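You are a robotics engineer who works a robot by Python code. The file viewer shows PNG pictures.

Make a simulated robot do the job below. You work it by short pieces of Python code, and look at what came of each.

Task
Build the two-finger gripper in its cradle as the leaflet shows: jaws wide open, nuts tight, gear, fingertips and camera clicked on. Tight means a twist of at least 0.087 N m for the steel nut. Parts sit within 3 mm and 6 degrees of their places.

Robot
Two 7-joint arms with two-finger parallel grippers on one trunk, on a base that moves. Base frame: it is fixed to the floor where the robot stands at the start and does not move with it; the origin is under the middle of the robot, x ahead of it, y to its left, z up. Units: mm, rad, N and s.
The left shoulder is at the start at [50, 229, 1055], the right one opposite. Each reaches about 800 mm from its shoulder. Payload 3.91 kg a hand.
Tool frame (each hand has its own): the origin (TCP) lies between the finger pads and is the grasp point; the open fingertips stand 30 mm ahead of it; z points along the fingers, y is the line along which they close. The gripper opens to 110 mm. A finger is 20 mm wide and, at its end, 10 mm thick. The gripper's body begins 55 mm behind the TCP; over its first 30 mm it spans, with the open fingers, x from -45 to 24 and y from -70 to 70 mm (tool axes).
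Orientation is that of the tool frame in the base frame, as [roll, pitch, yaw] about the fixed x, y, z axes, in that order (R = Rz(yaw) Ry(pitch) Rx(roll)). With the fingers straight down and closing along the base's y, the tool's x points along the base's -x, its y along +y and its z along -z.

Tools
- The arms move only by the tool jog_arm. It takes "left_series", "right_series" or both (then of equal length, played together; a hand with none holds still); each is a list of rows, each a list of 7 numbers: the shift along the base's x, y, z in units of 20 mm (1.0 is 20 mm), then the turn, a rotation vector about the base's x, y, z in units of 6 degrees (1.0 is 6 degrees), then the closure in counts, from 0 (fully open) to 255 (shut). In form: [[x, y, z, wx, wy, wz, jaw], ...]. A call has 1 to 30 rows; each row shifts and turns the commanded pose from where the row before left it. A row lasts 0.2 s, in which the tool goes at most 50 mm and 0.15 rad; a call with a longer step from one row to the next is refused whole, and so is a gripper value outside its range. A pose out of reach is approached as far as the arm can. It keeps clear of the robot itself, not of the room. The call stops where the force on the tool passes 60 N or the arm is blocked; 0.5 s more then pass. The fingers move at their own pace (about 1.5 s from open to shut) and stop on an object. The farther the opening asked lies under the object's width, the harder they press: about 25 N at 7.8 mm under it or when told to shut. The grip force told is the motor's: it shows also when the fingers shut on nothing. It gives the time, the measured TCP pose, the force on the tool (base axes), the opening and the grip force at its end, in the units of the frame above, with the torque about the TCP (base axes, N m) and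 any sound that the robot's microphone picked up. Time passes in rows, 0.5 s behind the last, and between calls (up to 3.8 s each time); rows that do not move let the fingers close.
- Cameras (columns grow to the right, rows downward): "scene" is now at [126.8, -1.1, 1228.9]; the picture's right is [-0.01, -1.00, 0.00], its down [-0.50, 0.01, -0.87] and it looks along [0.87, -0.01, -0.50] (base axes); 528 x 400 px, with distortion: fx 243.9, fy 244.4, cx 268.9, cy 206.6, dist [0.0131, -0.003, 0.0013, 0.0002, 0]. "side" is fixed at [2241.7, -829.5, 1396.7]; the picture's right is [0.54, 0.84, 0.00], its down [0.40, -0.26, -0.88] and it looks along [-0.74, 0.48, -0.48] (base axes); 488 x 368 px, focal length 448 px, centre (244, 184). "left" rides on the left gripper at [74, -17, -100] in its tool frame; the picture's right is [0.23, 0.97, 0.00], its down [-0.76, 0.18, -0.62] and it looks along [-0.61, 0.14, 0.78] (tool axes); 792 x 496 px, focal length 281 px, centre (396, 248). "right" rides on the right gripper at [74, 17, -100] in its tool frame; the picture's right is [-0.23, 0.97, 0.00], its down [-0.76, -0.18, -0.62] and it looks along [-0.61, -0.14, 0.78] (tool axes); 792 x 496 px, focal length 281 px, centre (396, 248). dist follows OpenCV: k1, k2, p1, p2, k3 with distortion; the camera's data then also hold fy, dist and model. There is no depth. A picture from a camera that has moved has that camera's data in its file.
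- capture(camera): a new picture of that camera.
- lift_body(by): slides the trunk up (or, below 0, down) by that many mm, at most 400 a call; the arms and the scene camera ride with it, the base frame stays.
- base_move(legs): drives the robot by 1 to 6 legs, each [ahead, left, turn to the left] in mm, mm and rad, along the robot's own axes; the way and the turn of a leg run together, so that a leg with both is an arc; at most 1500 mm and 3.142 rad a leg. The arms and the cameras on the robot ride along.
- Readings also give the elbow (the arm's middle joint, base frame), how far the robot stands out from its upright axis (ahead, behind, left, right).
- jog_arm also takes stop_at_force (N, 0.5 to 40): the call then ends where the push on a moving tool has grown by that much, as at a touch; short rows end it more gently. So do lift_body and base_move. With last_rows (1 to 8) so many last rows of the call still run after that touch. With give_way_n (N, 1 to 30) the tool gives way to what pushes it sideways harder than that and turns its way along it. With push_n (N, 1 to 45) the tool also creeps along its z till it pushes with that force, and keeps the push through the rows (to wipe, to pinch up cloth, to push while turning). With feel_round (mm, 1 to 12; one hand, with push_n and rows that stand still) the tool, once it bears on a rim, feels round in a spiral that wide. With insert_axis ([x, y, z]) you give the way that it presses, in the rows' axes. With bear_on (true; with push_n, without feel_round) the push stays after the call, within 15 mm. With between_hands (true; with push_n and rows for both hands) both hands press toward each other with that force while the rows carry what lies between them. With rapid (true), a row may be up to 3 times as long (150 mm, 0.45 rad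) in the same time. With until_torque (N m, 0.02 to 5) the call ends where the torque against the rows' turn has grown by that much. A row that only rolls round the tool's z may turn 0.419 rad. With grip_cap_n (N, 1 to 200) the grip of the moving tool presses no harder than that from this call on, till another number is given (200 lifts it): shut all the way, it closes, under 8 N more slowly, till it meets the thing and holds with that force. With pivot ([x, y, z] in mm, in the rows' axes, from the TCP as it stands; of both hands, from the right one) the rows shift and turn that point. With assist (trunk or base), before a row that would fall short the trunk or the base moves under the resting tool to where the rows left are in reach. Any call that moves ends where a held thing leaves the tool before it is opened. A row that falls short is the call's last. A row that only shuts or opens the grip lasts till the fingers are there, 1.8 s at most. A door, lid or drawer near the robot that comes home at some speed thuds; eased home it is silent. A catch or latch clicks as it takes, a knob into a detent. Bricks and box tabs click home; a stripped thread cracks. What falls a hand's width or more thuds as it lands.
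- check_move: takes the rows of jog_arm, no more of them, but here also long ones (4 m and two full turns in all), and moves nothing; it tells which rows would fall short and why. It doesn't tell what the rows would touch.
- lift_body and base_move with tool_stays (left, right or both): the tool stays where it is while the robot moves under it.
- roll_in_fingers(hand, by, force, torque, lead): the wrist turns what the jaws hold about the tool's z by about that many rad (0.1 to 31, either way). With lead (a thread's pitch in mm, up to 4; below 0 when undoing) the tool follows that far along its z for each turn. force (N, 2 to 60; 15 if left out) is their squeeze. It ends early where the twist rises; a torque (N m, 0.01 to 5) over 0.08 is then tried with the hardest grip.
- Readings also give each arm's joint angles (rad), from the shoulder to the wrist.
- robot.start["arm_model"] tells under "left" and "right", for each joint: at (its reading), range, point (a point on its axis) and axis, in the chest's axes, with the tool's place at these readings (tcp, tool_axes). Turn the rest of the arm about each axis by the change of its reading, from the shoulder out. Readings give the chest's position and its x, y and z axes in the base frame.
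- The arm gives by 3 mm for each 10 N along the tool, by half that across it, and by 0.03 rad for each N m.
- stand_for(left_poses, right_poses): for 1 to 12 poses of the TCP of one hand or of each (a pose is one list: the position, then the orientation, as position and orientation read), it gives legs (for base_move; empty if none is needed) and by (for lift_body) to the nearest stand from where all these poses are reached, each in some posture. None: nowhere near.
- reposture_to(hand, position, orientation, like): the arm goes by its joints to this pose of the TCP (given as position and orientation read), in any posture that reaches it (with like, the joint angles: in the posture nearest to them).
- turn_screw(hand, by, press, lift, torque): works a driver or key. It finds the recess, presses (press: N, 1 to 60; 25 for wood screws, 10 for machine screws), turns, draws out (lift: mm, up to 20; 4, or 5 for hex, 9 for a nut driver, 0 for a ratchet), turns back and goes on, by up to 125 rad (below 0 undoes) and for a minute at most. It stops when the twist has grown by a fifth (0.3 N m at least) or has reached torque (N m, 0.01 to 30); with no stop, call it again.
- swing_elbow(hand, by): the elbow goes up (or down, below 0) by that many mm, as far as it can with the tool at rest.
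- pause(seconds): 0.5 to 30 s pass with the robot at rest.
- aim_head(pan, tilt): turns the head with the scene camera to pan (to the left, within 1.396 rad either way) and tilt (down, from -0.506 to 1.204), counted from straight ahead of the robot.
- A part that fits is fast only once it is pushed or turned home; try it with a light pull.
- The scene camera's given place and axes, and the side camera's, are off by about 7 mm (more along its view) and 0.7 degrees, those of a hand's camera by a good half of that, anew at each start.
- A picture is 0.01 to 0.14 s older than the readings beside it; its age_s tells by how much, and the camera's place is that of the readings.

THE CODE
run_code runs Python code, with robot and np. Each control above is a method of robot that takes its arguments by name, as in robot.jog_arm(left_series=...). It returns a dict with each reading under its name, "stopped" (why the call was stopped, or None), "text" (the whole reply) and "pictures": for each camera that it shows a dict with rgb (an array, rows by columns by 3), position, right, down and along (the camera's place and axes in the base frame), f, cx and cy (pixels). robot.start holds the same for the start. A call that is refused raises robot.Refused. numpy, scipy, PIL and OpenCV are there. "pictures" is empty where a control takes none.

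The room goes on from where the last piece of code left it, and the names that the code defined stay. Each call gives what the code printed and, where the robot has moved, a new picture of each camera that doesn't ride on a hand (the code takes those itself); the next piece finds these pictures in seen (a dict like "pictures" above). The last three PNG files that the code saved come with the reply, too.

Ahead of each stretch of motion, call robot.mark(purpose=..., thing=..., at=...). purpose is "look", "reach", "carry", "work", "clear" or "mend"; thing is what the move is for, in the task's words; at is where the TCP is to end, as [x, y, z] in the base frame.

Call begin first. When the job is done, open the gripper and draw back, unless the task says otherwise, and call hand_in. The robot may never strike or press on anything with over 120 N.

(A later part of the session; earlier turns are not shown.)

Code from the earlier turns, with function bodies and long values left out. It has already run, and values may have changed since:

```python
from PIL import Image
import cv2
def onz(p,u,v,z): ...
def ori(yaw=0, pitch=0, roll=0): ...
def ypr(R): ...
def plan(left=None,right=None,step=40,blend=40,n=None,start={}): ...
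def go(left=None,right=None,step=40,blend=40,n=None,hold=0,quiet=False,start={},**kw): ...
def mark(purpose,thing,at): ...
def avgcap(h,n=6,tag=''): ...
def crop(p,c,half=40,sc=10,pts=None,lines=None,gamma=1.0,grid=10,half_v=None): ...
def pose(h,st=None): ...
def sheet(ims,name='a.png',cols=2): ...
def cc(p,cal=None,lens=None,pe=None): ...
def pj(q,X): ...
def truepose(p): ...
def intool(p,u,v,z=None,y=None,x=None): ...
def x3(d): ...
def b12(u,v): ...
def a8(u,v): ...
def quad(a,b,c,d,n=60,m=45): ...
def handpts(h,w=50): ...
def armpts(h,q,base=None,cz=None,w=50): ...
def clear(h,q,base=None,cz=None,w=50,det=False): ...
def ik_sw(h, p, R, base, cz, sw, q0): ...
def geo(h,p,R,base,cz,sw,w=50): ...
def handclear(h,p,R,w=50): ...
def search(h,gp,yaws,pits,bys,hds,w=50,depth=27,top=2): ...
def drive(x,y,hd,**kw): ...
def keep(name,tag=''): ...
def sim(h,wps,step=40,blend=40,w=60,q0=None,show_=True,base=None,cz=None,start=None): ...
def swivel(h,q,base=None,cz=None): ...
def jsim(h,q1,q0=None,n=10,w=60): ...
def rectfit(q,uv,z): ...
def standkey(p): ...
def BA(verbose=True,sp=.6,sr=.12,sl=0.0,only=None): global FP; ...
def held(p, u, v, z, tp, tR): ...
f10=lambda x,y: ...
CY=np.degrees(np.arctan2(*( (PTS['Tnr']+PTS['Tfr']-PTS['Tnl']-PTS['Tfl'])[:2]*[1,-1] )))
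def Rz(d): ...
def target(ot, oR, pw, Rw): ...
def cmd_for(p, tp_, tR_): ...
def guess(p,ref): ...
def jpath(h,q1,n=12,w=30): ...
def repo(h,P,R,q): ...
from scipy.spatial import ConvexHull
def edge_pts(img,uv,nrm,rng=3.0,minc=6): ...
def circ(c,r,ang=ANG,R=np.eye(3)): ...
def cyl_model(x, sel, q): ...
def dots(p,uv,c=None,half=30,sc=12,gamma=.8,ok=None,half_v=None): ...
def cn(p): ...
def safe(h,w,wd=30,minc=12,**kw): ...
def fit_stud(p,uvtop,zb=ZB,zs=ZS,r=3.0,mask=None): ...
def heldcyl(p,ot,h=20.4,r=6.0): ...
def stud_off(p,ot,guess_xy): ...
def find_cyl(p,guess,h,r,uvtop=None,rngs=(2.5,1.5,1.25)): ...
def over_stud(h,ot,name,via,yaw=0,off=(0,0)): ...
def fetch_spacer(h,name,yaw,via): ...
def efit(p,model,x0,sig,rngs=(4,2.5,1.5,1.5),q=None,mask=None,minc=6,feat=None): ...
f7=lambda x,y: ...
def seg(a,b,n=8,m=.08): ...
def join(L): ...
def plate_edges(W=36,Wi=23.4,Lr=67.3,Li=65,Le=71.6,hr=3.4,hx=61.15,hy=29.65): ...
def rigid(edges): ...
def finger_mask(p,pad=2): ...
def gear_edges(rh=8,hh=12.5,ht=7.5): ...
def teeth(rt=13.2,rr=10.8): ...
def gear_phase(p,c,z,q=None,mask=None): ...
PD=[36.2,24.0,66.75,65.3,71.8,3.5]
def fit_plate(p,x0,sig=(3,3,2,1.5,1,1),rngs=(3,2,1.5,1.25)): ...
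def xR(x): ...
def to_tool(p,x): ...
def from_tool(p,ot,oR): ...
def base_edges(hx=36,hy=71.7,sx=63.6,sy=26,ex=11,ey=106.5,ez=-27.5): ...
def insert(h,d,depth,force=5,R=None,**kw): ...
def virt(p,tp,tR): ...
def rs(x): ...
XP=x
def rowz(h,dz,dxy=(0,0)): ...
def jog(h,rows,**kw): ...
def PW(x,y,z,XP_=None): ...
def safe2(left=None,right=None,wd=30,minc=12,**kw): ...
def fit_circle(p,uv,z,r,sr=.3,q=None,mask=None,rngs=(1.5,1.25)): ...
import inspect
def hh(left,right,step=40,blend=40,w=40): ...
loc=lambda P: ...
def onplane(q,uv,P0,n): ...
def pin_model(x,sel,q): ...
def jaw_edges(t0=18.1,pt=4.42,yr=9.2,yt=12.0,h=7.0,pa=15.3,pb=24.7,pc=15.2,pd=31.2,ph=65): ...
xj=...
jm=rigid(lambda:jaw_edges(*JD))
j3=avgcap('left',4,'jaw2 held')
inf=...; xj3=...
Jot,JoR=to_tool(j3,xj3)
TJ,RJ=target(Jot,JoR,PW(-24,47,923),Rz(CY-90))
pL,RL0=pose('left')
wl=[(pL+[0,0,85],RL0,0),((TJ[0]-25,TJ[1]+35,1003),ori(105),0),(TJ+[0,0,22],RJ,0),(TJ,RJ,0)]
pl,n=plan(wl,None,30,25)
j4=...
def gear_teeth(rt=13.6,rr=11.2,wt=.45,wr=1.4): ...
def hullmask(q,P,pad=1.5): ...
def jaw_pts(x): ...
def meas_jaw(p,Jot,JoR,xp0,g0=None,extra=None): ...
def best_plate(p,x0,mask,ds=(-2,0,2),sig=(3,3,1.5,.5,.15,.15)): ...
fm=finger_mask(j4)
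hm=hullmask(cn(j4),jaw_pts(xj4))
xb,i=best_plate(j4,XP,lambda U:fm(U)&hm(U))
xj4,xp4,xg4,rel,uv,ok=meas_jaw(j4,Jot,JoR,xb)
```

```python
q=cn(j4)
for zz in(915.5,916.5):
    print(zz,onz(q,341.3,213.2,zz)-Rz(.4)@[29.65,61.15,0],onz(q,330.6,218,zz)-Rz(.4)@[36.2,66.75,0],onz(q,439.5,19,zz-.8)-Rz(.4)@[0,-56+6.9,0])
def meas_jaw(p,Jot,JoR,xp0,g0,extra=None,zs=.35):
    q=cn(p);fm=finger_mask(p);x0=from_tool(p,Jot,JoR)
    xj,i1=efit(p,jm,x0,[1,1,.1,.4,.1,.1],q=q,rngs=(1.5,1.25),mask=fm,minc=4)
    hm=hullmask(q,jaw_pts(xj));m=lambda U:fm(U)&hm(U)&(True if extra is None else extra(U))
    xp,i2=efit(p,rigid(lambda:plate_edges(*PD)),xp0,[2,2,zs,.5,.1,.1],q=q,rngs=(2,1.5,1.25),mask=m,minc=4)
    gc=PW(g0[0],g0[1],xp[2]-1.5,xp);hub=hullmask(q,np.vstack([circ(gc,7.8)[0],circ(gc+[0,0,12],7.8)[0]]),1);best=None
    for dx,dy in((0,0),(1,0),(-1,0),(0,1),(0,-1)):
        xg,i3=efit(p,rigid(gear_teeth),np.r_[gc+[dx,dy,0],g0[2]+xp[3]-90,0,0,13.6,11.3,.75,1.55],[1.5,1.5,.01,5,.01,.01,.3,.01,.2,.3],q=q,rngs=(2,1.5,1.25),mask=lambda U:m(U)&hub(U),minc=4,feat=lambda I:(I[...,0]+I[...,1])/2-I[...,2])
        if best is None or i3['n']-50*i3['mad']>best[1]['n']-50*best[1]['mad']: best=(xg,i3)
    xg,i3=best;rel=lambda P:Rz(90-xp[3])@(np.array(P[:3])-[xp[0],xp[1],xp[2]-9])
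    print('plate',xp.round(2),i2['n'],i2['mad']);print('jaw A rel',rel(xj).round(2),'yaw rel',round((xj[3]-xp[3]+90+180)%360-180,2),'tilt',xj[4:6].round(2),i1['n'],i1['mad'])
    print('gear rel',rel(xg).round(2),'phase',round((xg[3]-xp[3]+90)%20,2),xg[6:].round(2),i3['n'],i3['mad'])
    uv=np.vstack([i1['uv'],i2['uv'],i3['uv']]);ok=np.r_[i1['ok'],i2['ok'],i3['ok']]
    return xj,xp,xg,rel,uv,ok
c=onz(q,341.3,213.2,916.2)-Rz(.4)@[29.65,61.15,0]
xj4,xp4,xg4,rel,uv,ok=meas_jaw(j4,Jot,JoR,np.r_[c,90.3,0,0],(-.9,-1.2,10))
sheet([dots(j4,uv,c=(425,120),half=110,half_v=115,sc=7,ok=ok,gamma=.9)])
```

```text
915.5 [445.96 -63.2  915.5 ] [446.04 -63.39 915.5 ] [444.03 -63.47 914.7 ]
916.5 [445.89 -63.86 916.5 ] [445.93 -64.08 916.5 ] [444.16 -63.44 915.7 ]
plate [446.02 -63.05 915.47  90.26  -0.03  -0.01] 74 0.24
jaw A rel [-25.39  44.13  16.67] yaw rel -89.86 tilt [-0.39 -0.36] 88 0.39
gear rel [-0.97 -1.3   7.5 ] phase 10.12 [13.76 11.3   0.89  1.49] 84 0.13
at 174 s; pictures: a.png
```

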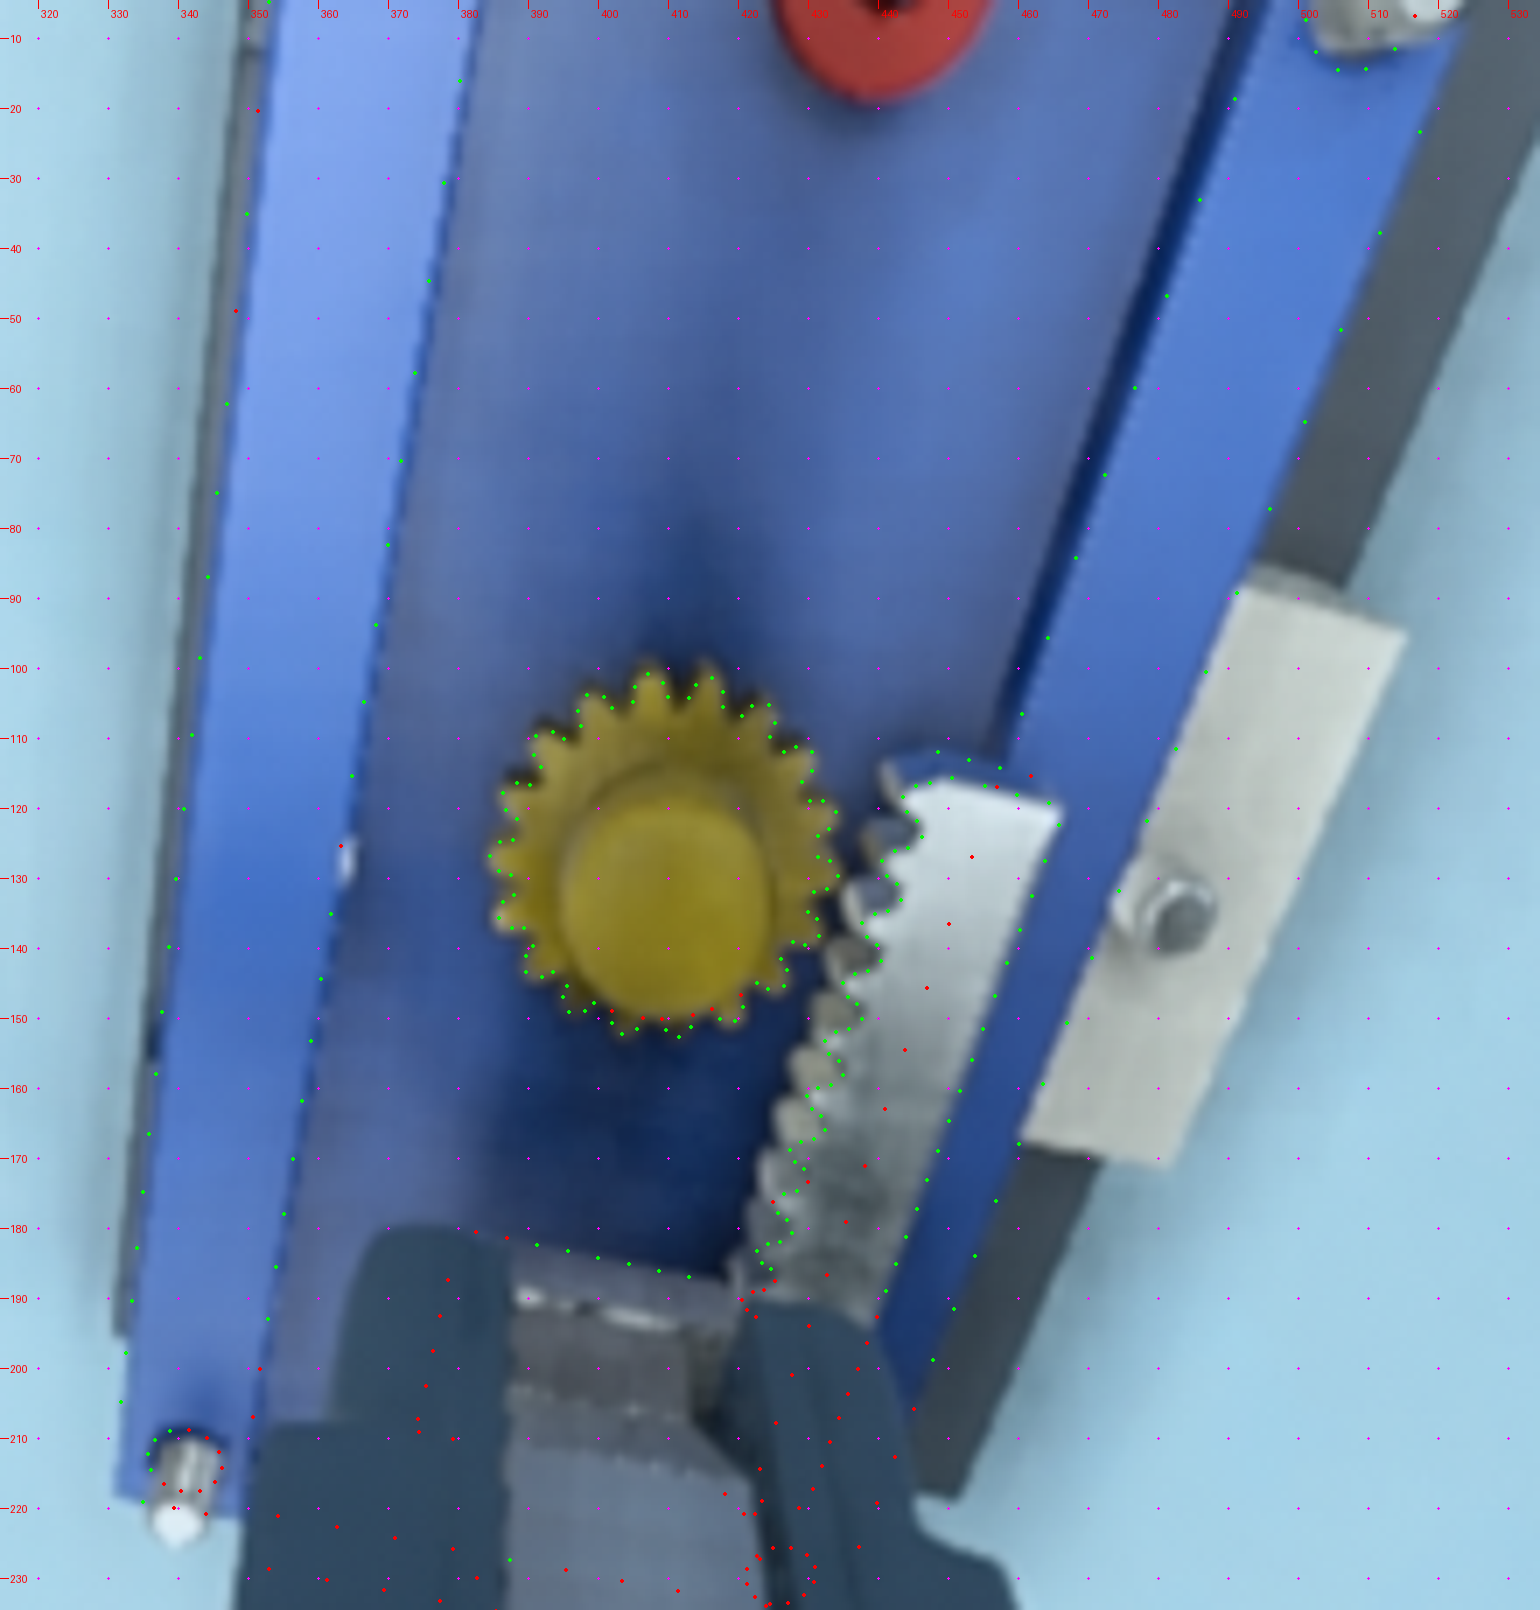

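```python
pL,RL0=pose('left');d=Rz(xp4[3]-90)@(np.array([-23.2,47.8,10.6])-rel(xj4));print(d)
Rn=Rz(-0.14)@RL0
r=go(left=[(pL+d,Rn,0)],n=3)
j5=avgcap('left',6,'jaw2 hover2')
PD=[36.2,23.5,66.75,65.3,71.8,3.5]
q=cn(j5);uvh=pj(q,PW(29.65,61.15,xp4[2],xp4))[0];print(uvh)
xj5,xp5,xg5,rel,uv,ok=meas_jaw(j5,Jot,JoR,xp4,(-.97,-1.3,10))
sheet([dots(j5,uv,c=(420,120),half=110,half_v=115,sc=7,ok=ok,gamma=.9)])
```

```text
[ 2.17  3.68 -6.07]
left pos [448.4 -34.6 971.1] ypr [90.79 -0.29  0.15] F [ 0.6  0.2 -0.9] T [-0.01  0.01  0.01] w 15.6 gf 20.4 elb [ 400.  264. 1153.] q [1.388, 0.084, -1.491, 1.473, -1.756, 1.611, -0.079]
t 175.1 stopped None base [26.5  67.11 -0.1 ] chest z 1206.8 {"left joints allow a turn about the tool's z of": [2.793, -3.142]}
[342.12 213.66]
plate [446.72 -62.21 916.25  90.33  -0.03  -0.  ] 33 0.21
jaw A rel [-24.8   46.62  10.39] yaw rel -89.91 tilt [-0.35 -0.3 ] 90 0.32
gear rel [-3.05 -2.52  7.5 ] phase 10.09 [13.66 11.3   0.85  1.55] 60 0.11
at 175 s; pictures: scene, side, a.png
```

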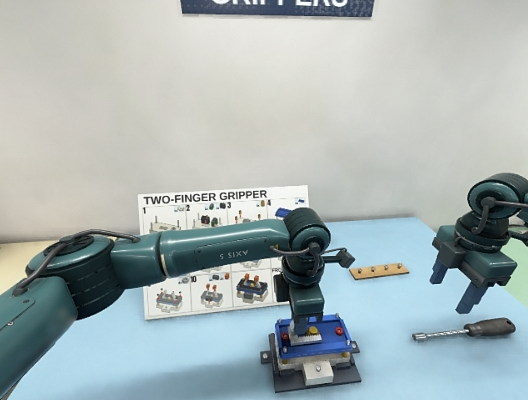

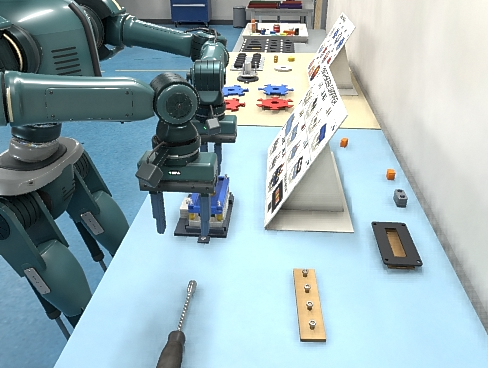

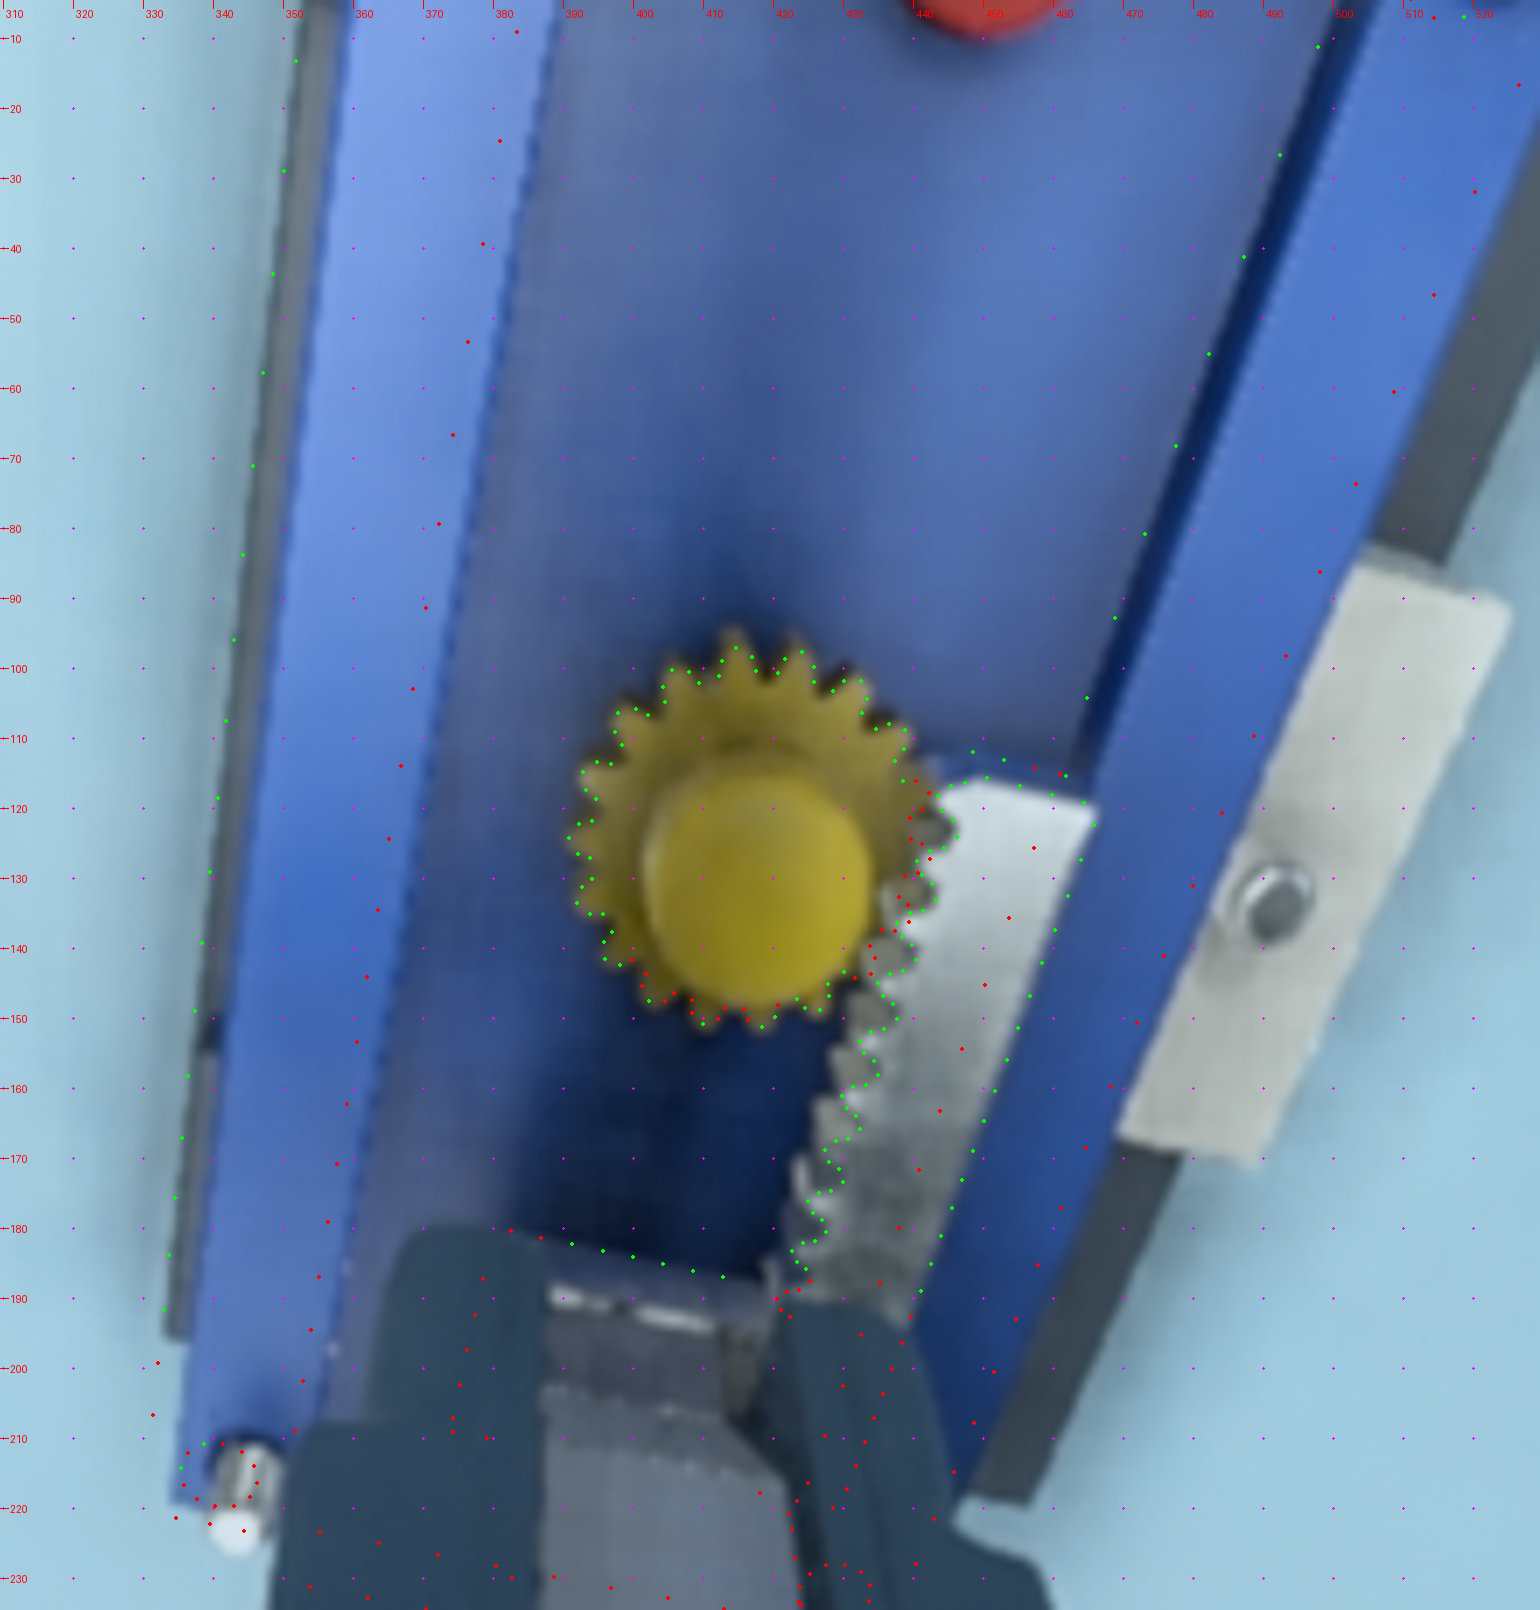

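```python
c=xg5[:3]-Rz(.3)@[-.97,-1.3,-1.5]
xj5,xp5,xg5,rel,uv,ok=meas_jaw(j5,Jot,JoR,np.r_[c,90.3,0,0],(-.97,-1.3,10))
sheet([dots(j5,uv,c=(420,120),half=110,half_v=115,sc=7,ok=ok,gamma=.9)])
```

```text
plate [444.21 -63.73 915.22  90.11  -0.03  -0.02] 64 0.43
jaw A rel [-22.47  48.03  11.41] yaw rel -89.69 tilt [-0.35 -0.3 ] 90 0.32
gear rel [-0.7 -0.8  7.5] phase 10.42 [13.79 11.3   0.89  1.52] 68 0.11
at 175 s; pictures: a.png
```

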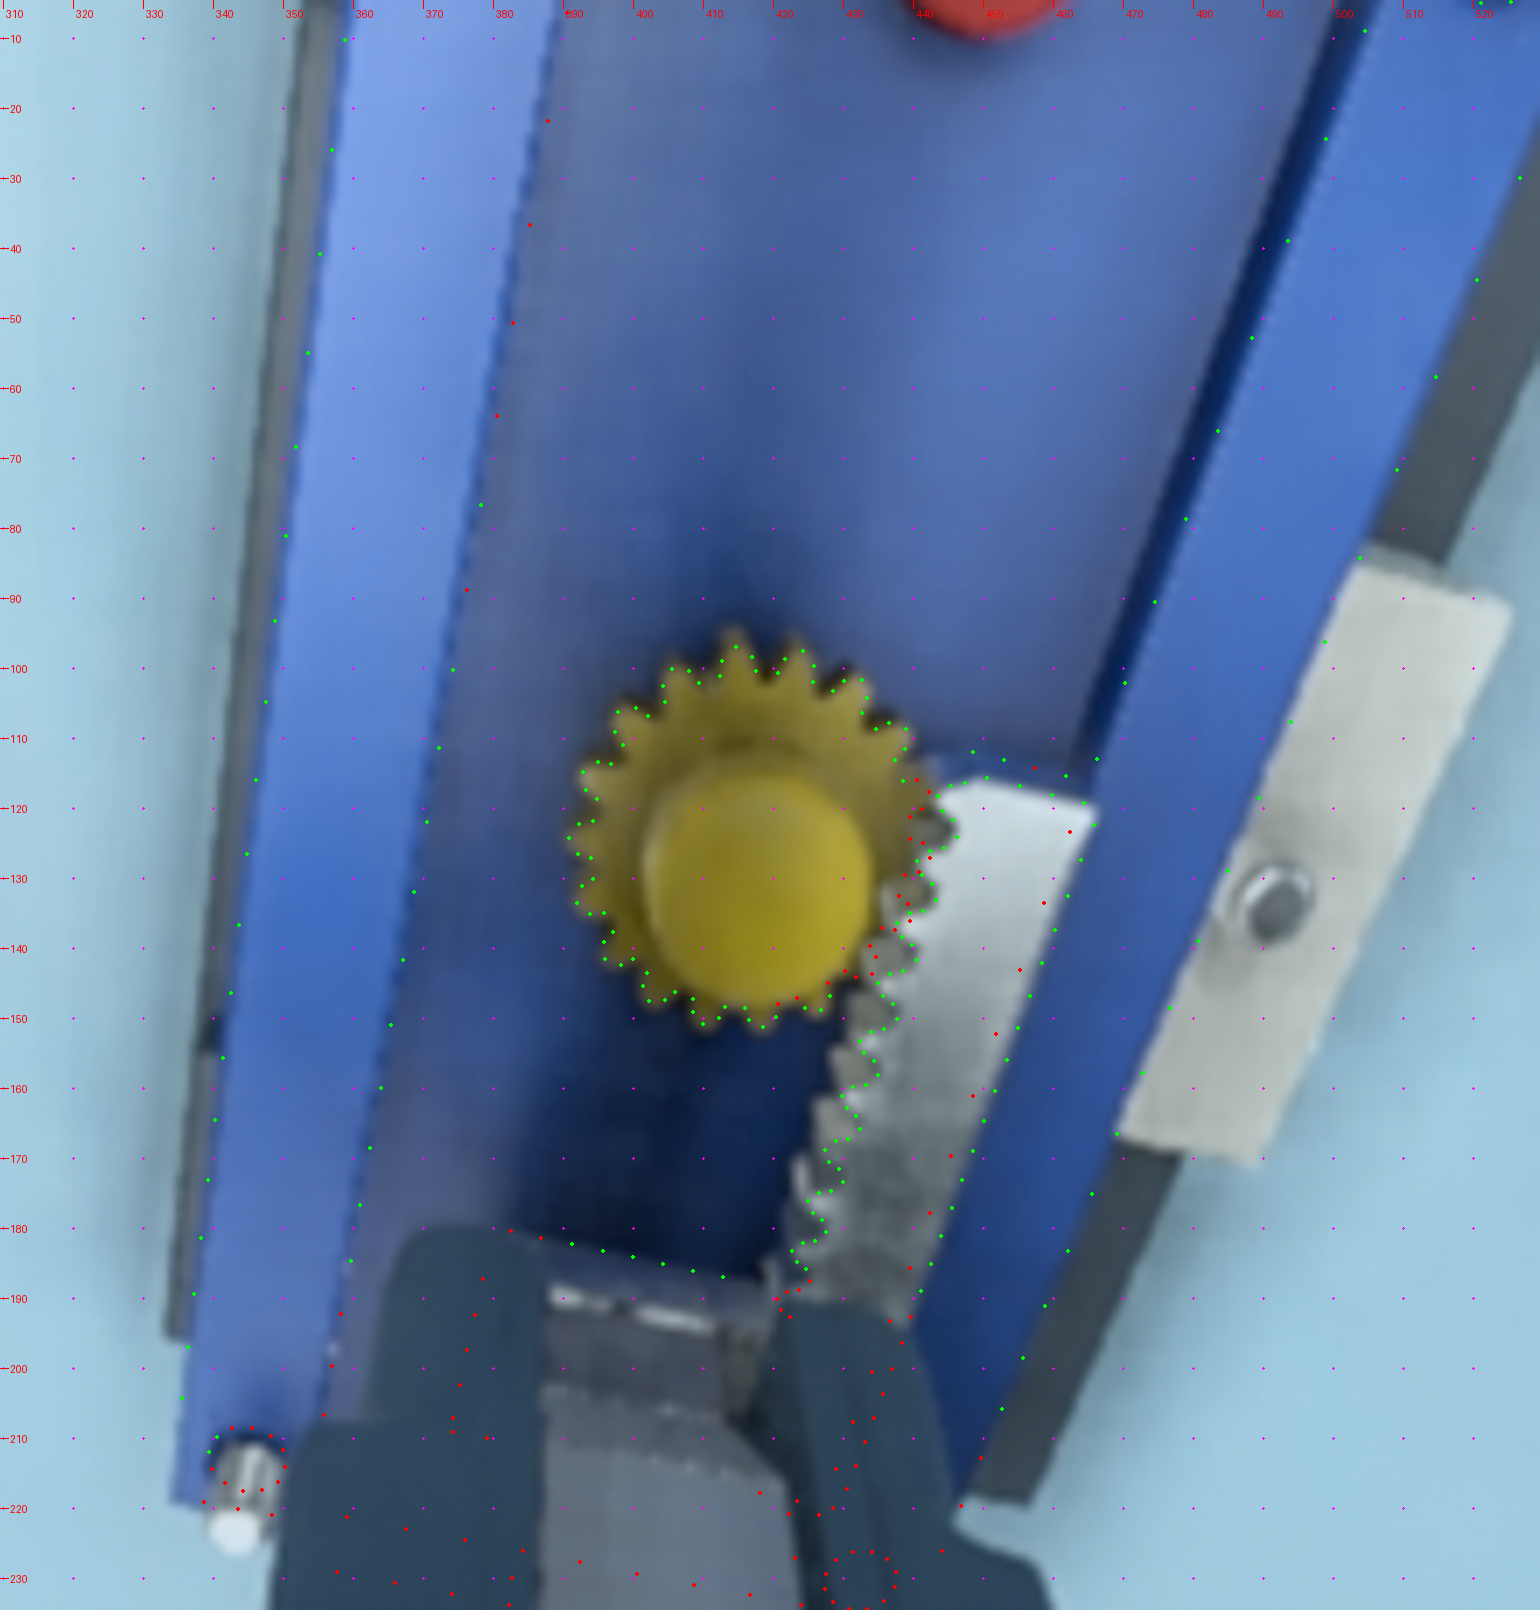

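```python
pL,RL0=pose('left')
r=insert('left',(-0.85,0.25),14,force=4,R=Rz(-0.28)@RL0)
j6=avgcap('left',6,'jaw2 down')
xj6,xp6,xg6,rel,uv,ok=meas_jaw(j6,Jot,JoR,xp5,(-.8,-1.0,10))
sheet([dots(j6,uv,c=(420,120),half=110,half_v=115,sc=7,ok=ok,gamma=.9)])
```

```text
left pos [446.7 -33.  970.3] ypr [90.5  -0.06  0.03] F [-0.1  0.3  1.1] T [-0.    0.04  0.01] w 15.6 gf 20.5 elb [ 400.  264. 1153.] q [1.386, 0.084, -1.496, 1.475, -1.758, 1.611, -0.08]
t 176.5 stopped stopped in row 4 (left hand): the force on the tool changed by as much as was asked; the commanded pose now lies on the row's line, as far along as the tool got base [26.5  67.11 -0.1 ] chest z 1206.8 {"left joints allow a turn about the tool's z of": [2.793, -3.142], 'stopped in row 4 (left hand)': "the force on the tool changed by as much as was asked; the commanded pose now lies on the row's line, as far along as the tool got"}
went [ 0.49  0.75 -1.54] [90.43 -0.07  0.13]
plate [445.58 -63.37 915.26  90.06  -0.05  -0.03] 65 0.25
jaw A rel [-23.21  48.8    9.88] yaw rel -89.98 tilt [-0.13 -0.25] 89 0.32
gear rel [-0.67 -0.91  7.5 ] phase 10.42 [13.85 11.3   0.92  1.46] 67 0.14
at 176 s; pictures: scene, side, a.png
```

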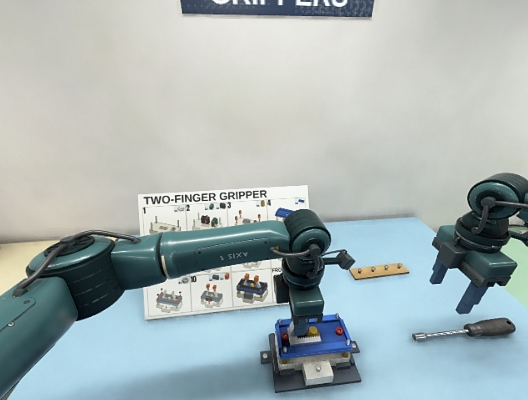

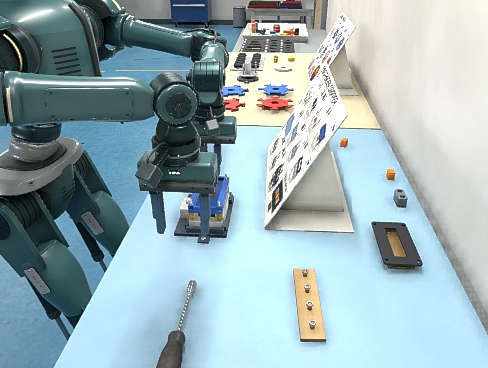

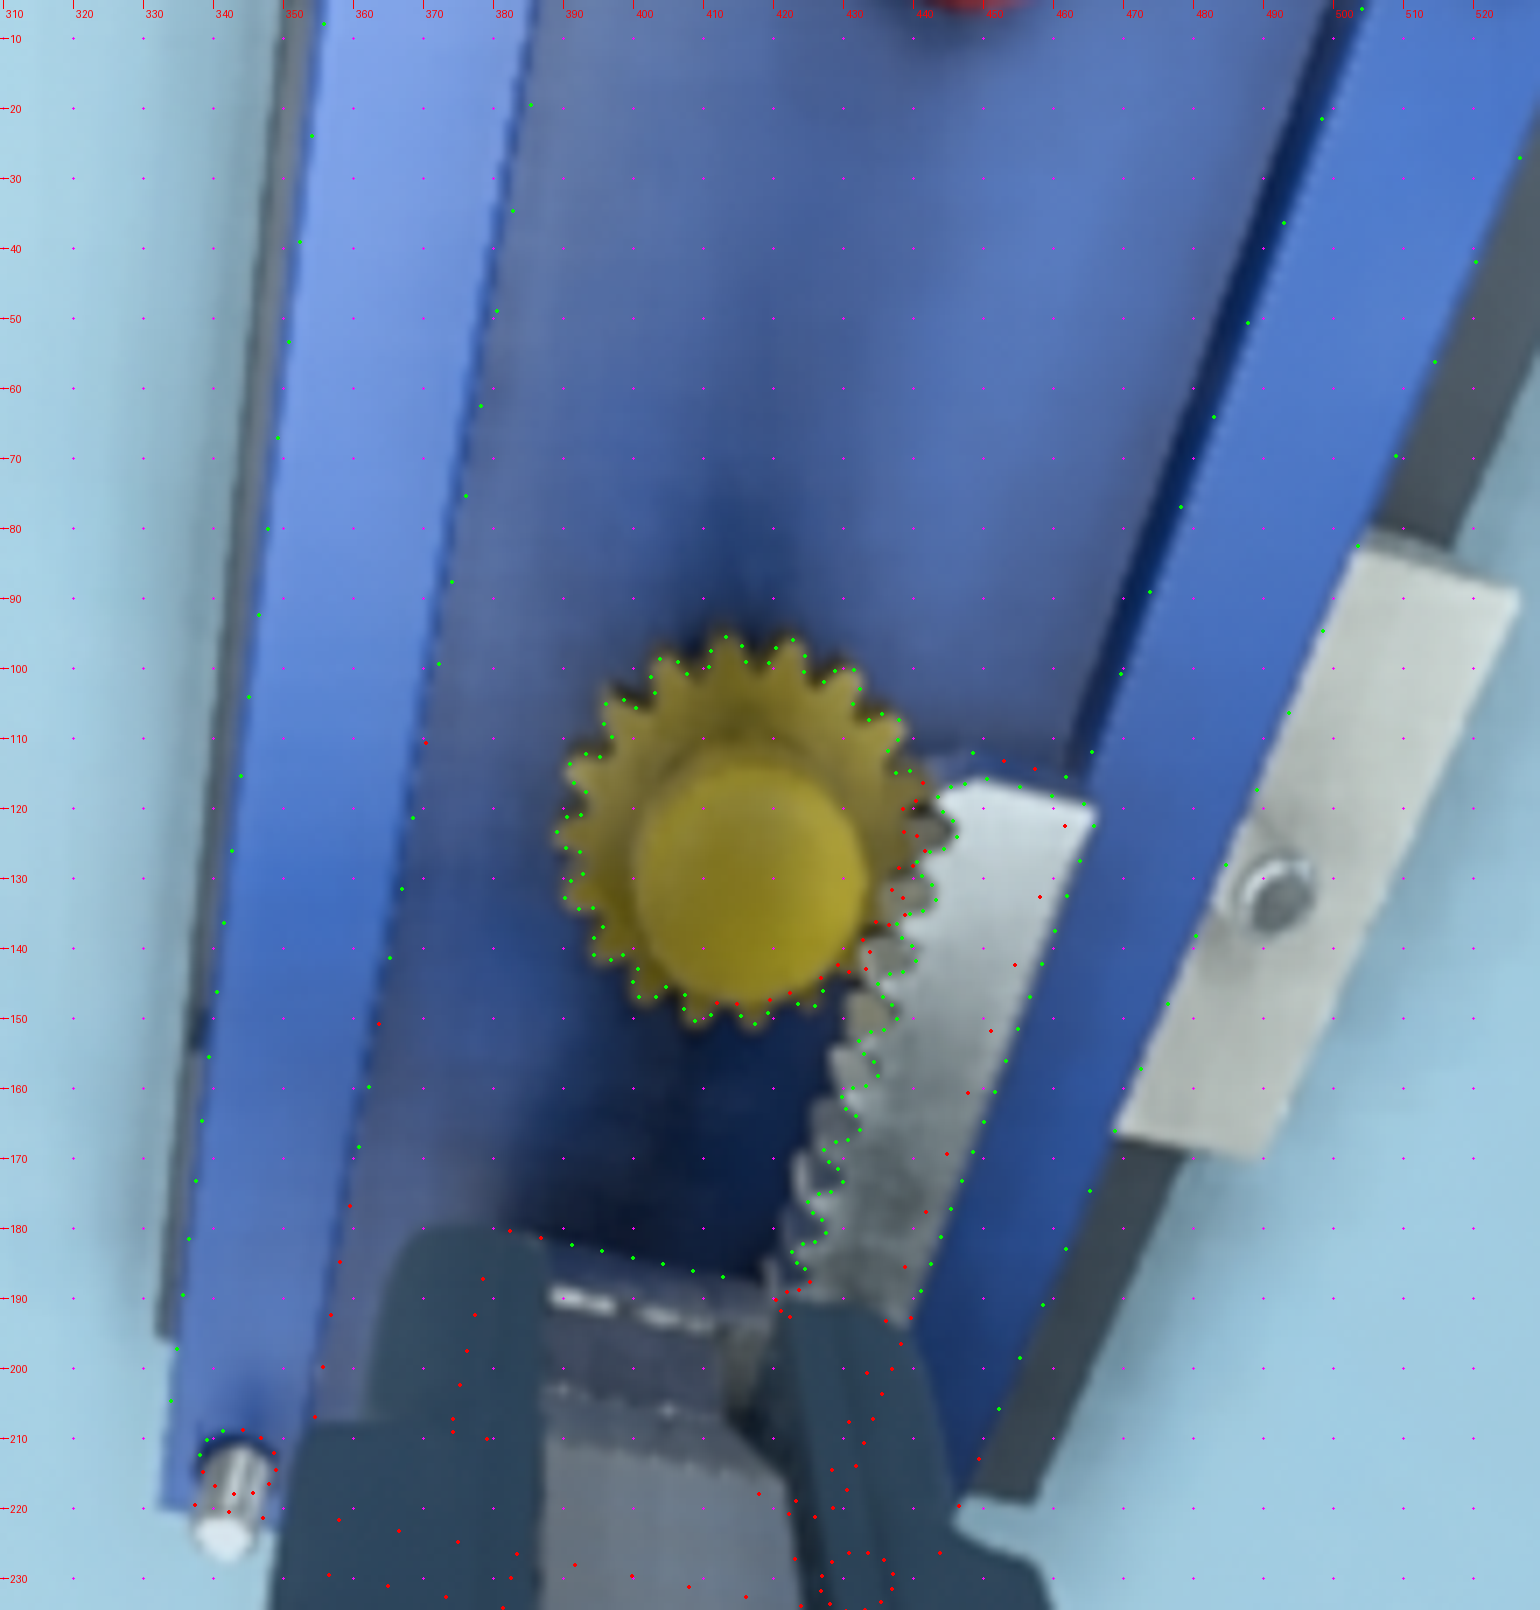

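```python
p0=pose('left')[0]
rows=[rowz('left',0.7,(0.5,-0.9)),rowz('left',-1.5),rowz('left',-2.5),rowz('left',-3),rowz('left',-5)]
r=jog('left',rows,stop_at_force=4);print('went',pose('left')[0]-p0)
j7=avgcap('left',6,'jaw2 down')
xj7,xp7,xg7,rel,uv,ok=meas_jaw(j7,Jot,JoR,xp6+[0,0,.5,0,0,0],(-.7,-1.0,10))
sheet([dots(j7,uv,c=(420,120),half=110,half_v=115,sc=7,ok=ok,gamma=.9)])
```

```text
left pos [448.  -34.7 969.5] ypr [90.5  -0.06  0.15] F [0.3 1.1 0.3] T [-0.03  0.02  0.03] w 15.6 gf 20.4 elb [ 399.  263. 1151.] q [1.384, 0.08, -1.497, 1.468, -1.758, 1.609, -0.084]
t 177.9 stopped stopped in row 4 (left hand): the force on the tool changed by as much as was asked; the commanded pose now lies on the row's line, as far along as the tool got base [26.5  67.11 -0.1 ] chest z 1206.8 {"left joints allow a turn about the tool's z of": [2.793, -3.142], 'stopped in row 4 (left hand)': "the force on the tool changed by as much as was asked; the commanded pose now lies on the row's line, as far along as the tool got"}
went [ 2.03 -1.24 -1.59]
plate [446.76 -61.58 915.07  90.11  -0.06  -0.04] 60 0.34
jaw A rel [-22.41  45.79   8.5 ] yaw rel -90.05 tilt [-0.14 -0.33] 85 0.36
gear rel [-0.75 -2.85  7.5 ] phase 9.85 [13.56 11.3   0.81  1.57] 53 0.11
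at 178 s; pictures: scene, side, a.png
```

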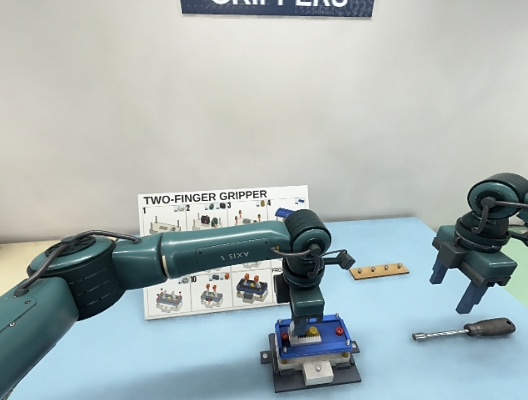

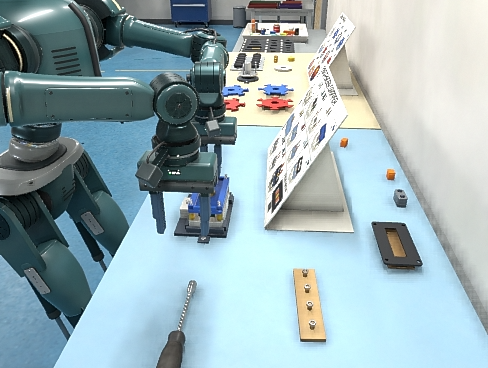

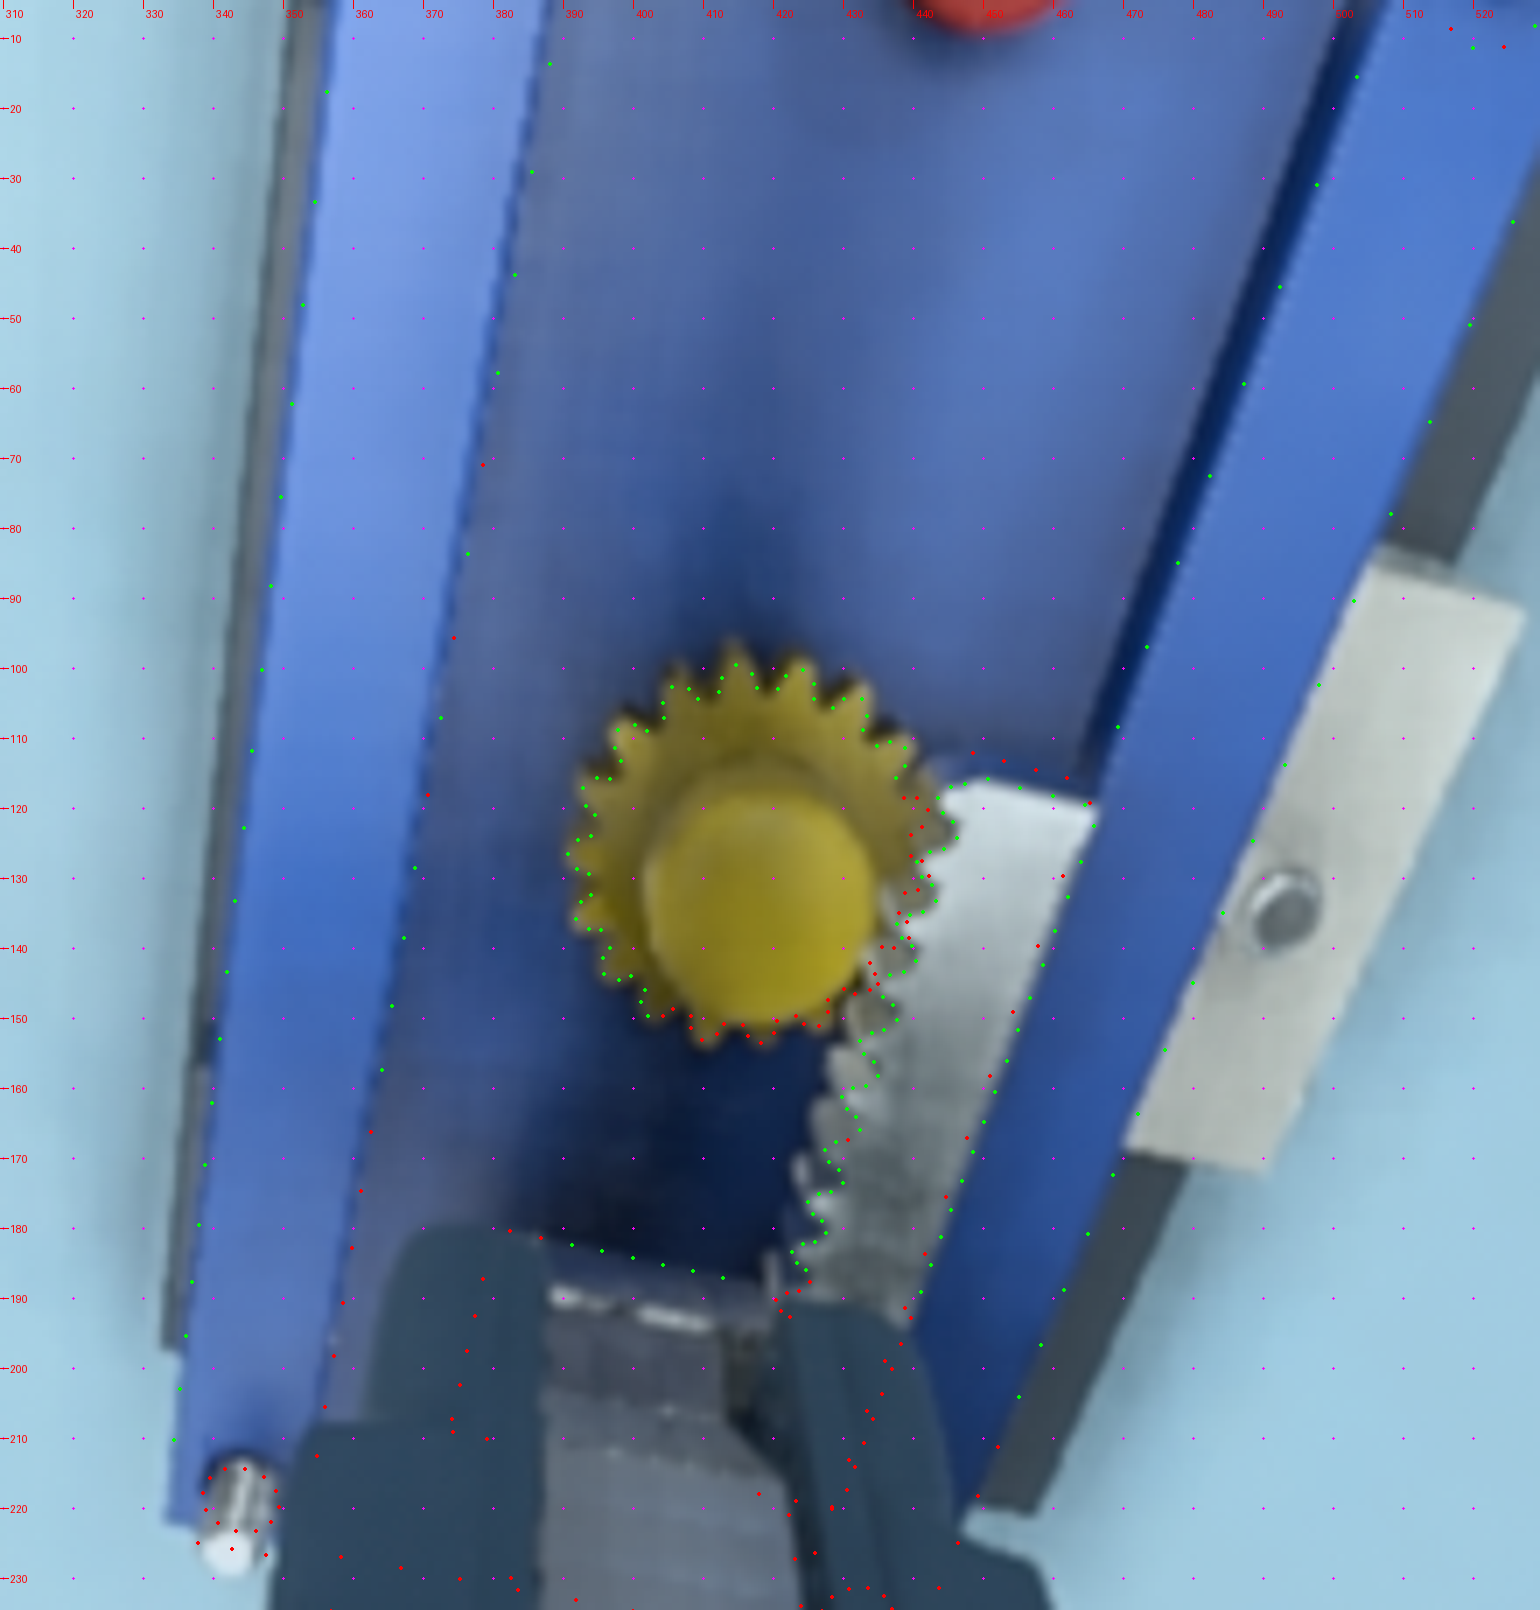

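```python
p0=pose('left')[0]
rows=[rowz('left',0.3,(-1.1,0.45)),rowz('left',-1.0),rowz('left',-2.5),rowz('left',-3),rowz('left',-4)]
r=jog('left',rows,stop_at_force=6);print('went',pose('left')[0]-p0)
j8=avgcap('left',6,'jaw2 down')
c=xg7[:3]-Rz(.3)@[-.7,-1.1,-1.5]
xj8,xp8,xg8,rel,uv,ok=meas_jaw(j8,Jot,JoR,np.r_[c,xp7[3:]],(-.7,-1.0,10))
sheet([dots(j8,uv,c=(420,120),half=110,half_v=115,sc=7,ok=ok,gamma=.9)])
```

```text
left pos [446.2 -33.6 962.9] ypr [90.5  -0.06  0.15] F [-0.6  1.1 -0.5] T [-0.01 -0.03  0.01] w 15.6 gf 20.7 elb [ 400.  267. 1147.] q [1.374, 0.082, -1.506, 1.471, -1.768, 1.597, -0.082]
t 179.6 stopped stopped in row 5 (left hand): the force on the tool changed by as much as was asked; the commanded pose now lies on the row's line, as far along as the tool got base [26.5  67.11 -0.1 ] chest z 1206.8 {"left joints allow a turn about the tool's z of": [2.793, -3.316], 'stopped in row 5 (left hand)': "the force on the tool changed by as much as was asked; the commanded pose now lies on the row's line, as far along as the tool got"}
went [-1.67  0.77 -6.23]
plate [446.44 -63.14 915.37  90.22  -0.07  -0.03] 62 0.34
jaw A rel [-23.7   48.12   1.95] yaw rel -90.05 tilt [-0.08 -0.2 ] 90 0.44
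gear rel [-0.46 -1.16  7.5 ] phase 10.29 [13.86 11.3   0.85  1.54] 64 0.13
at 180 s; pictures: scene, side, a.png
```

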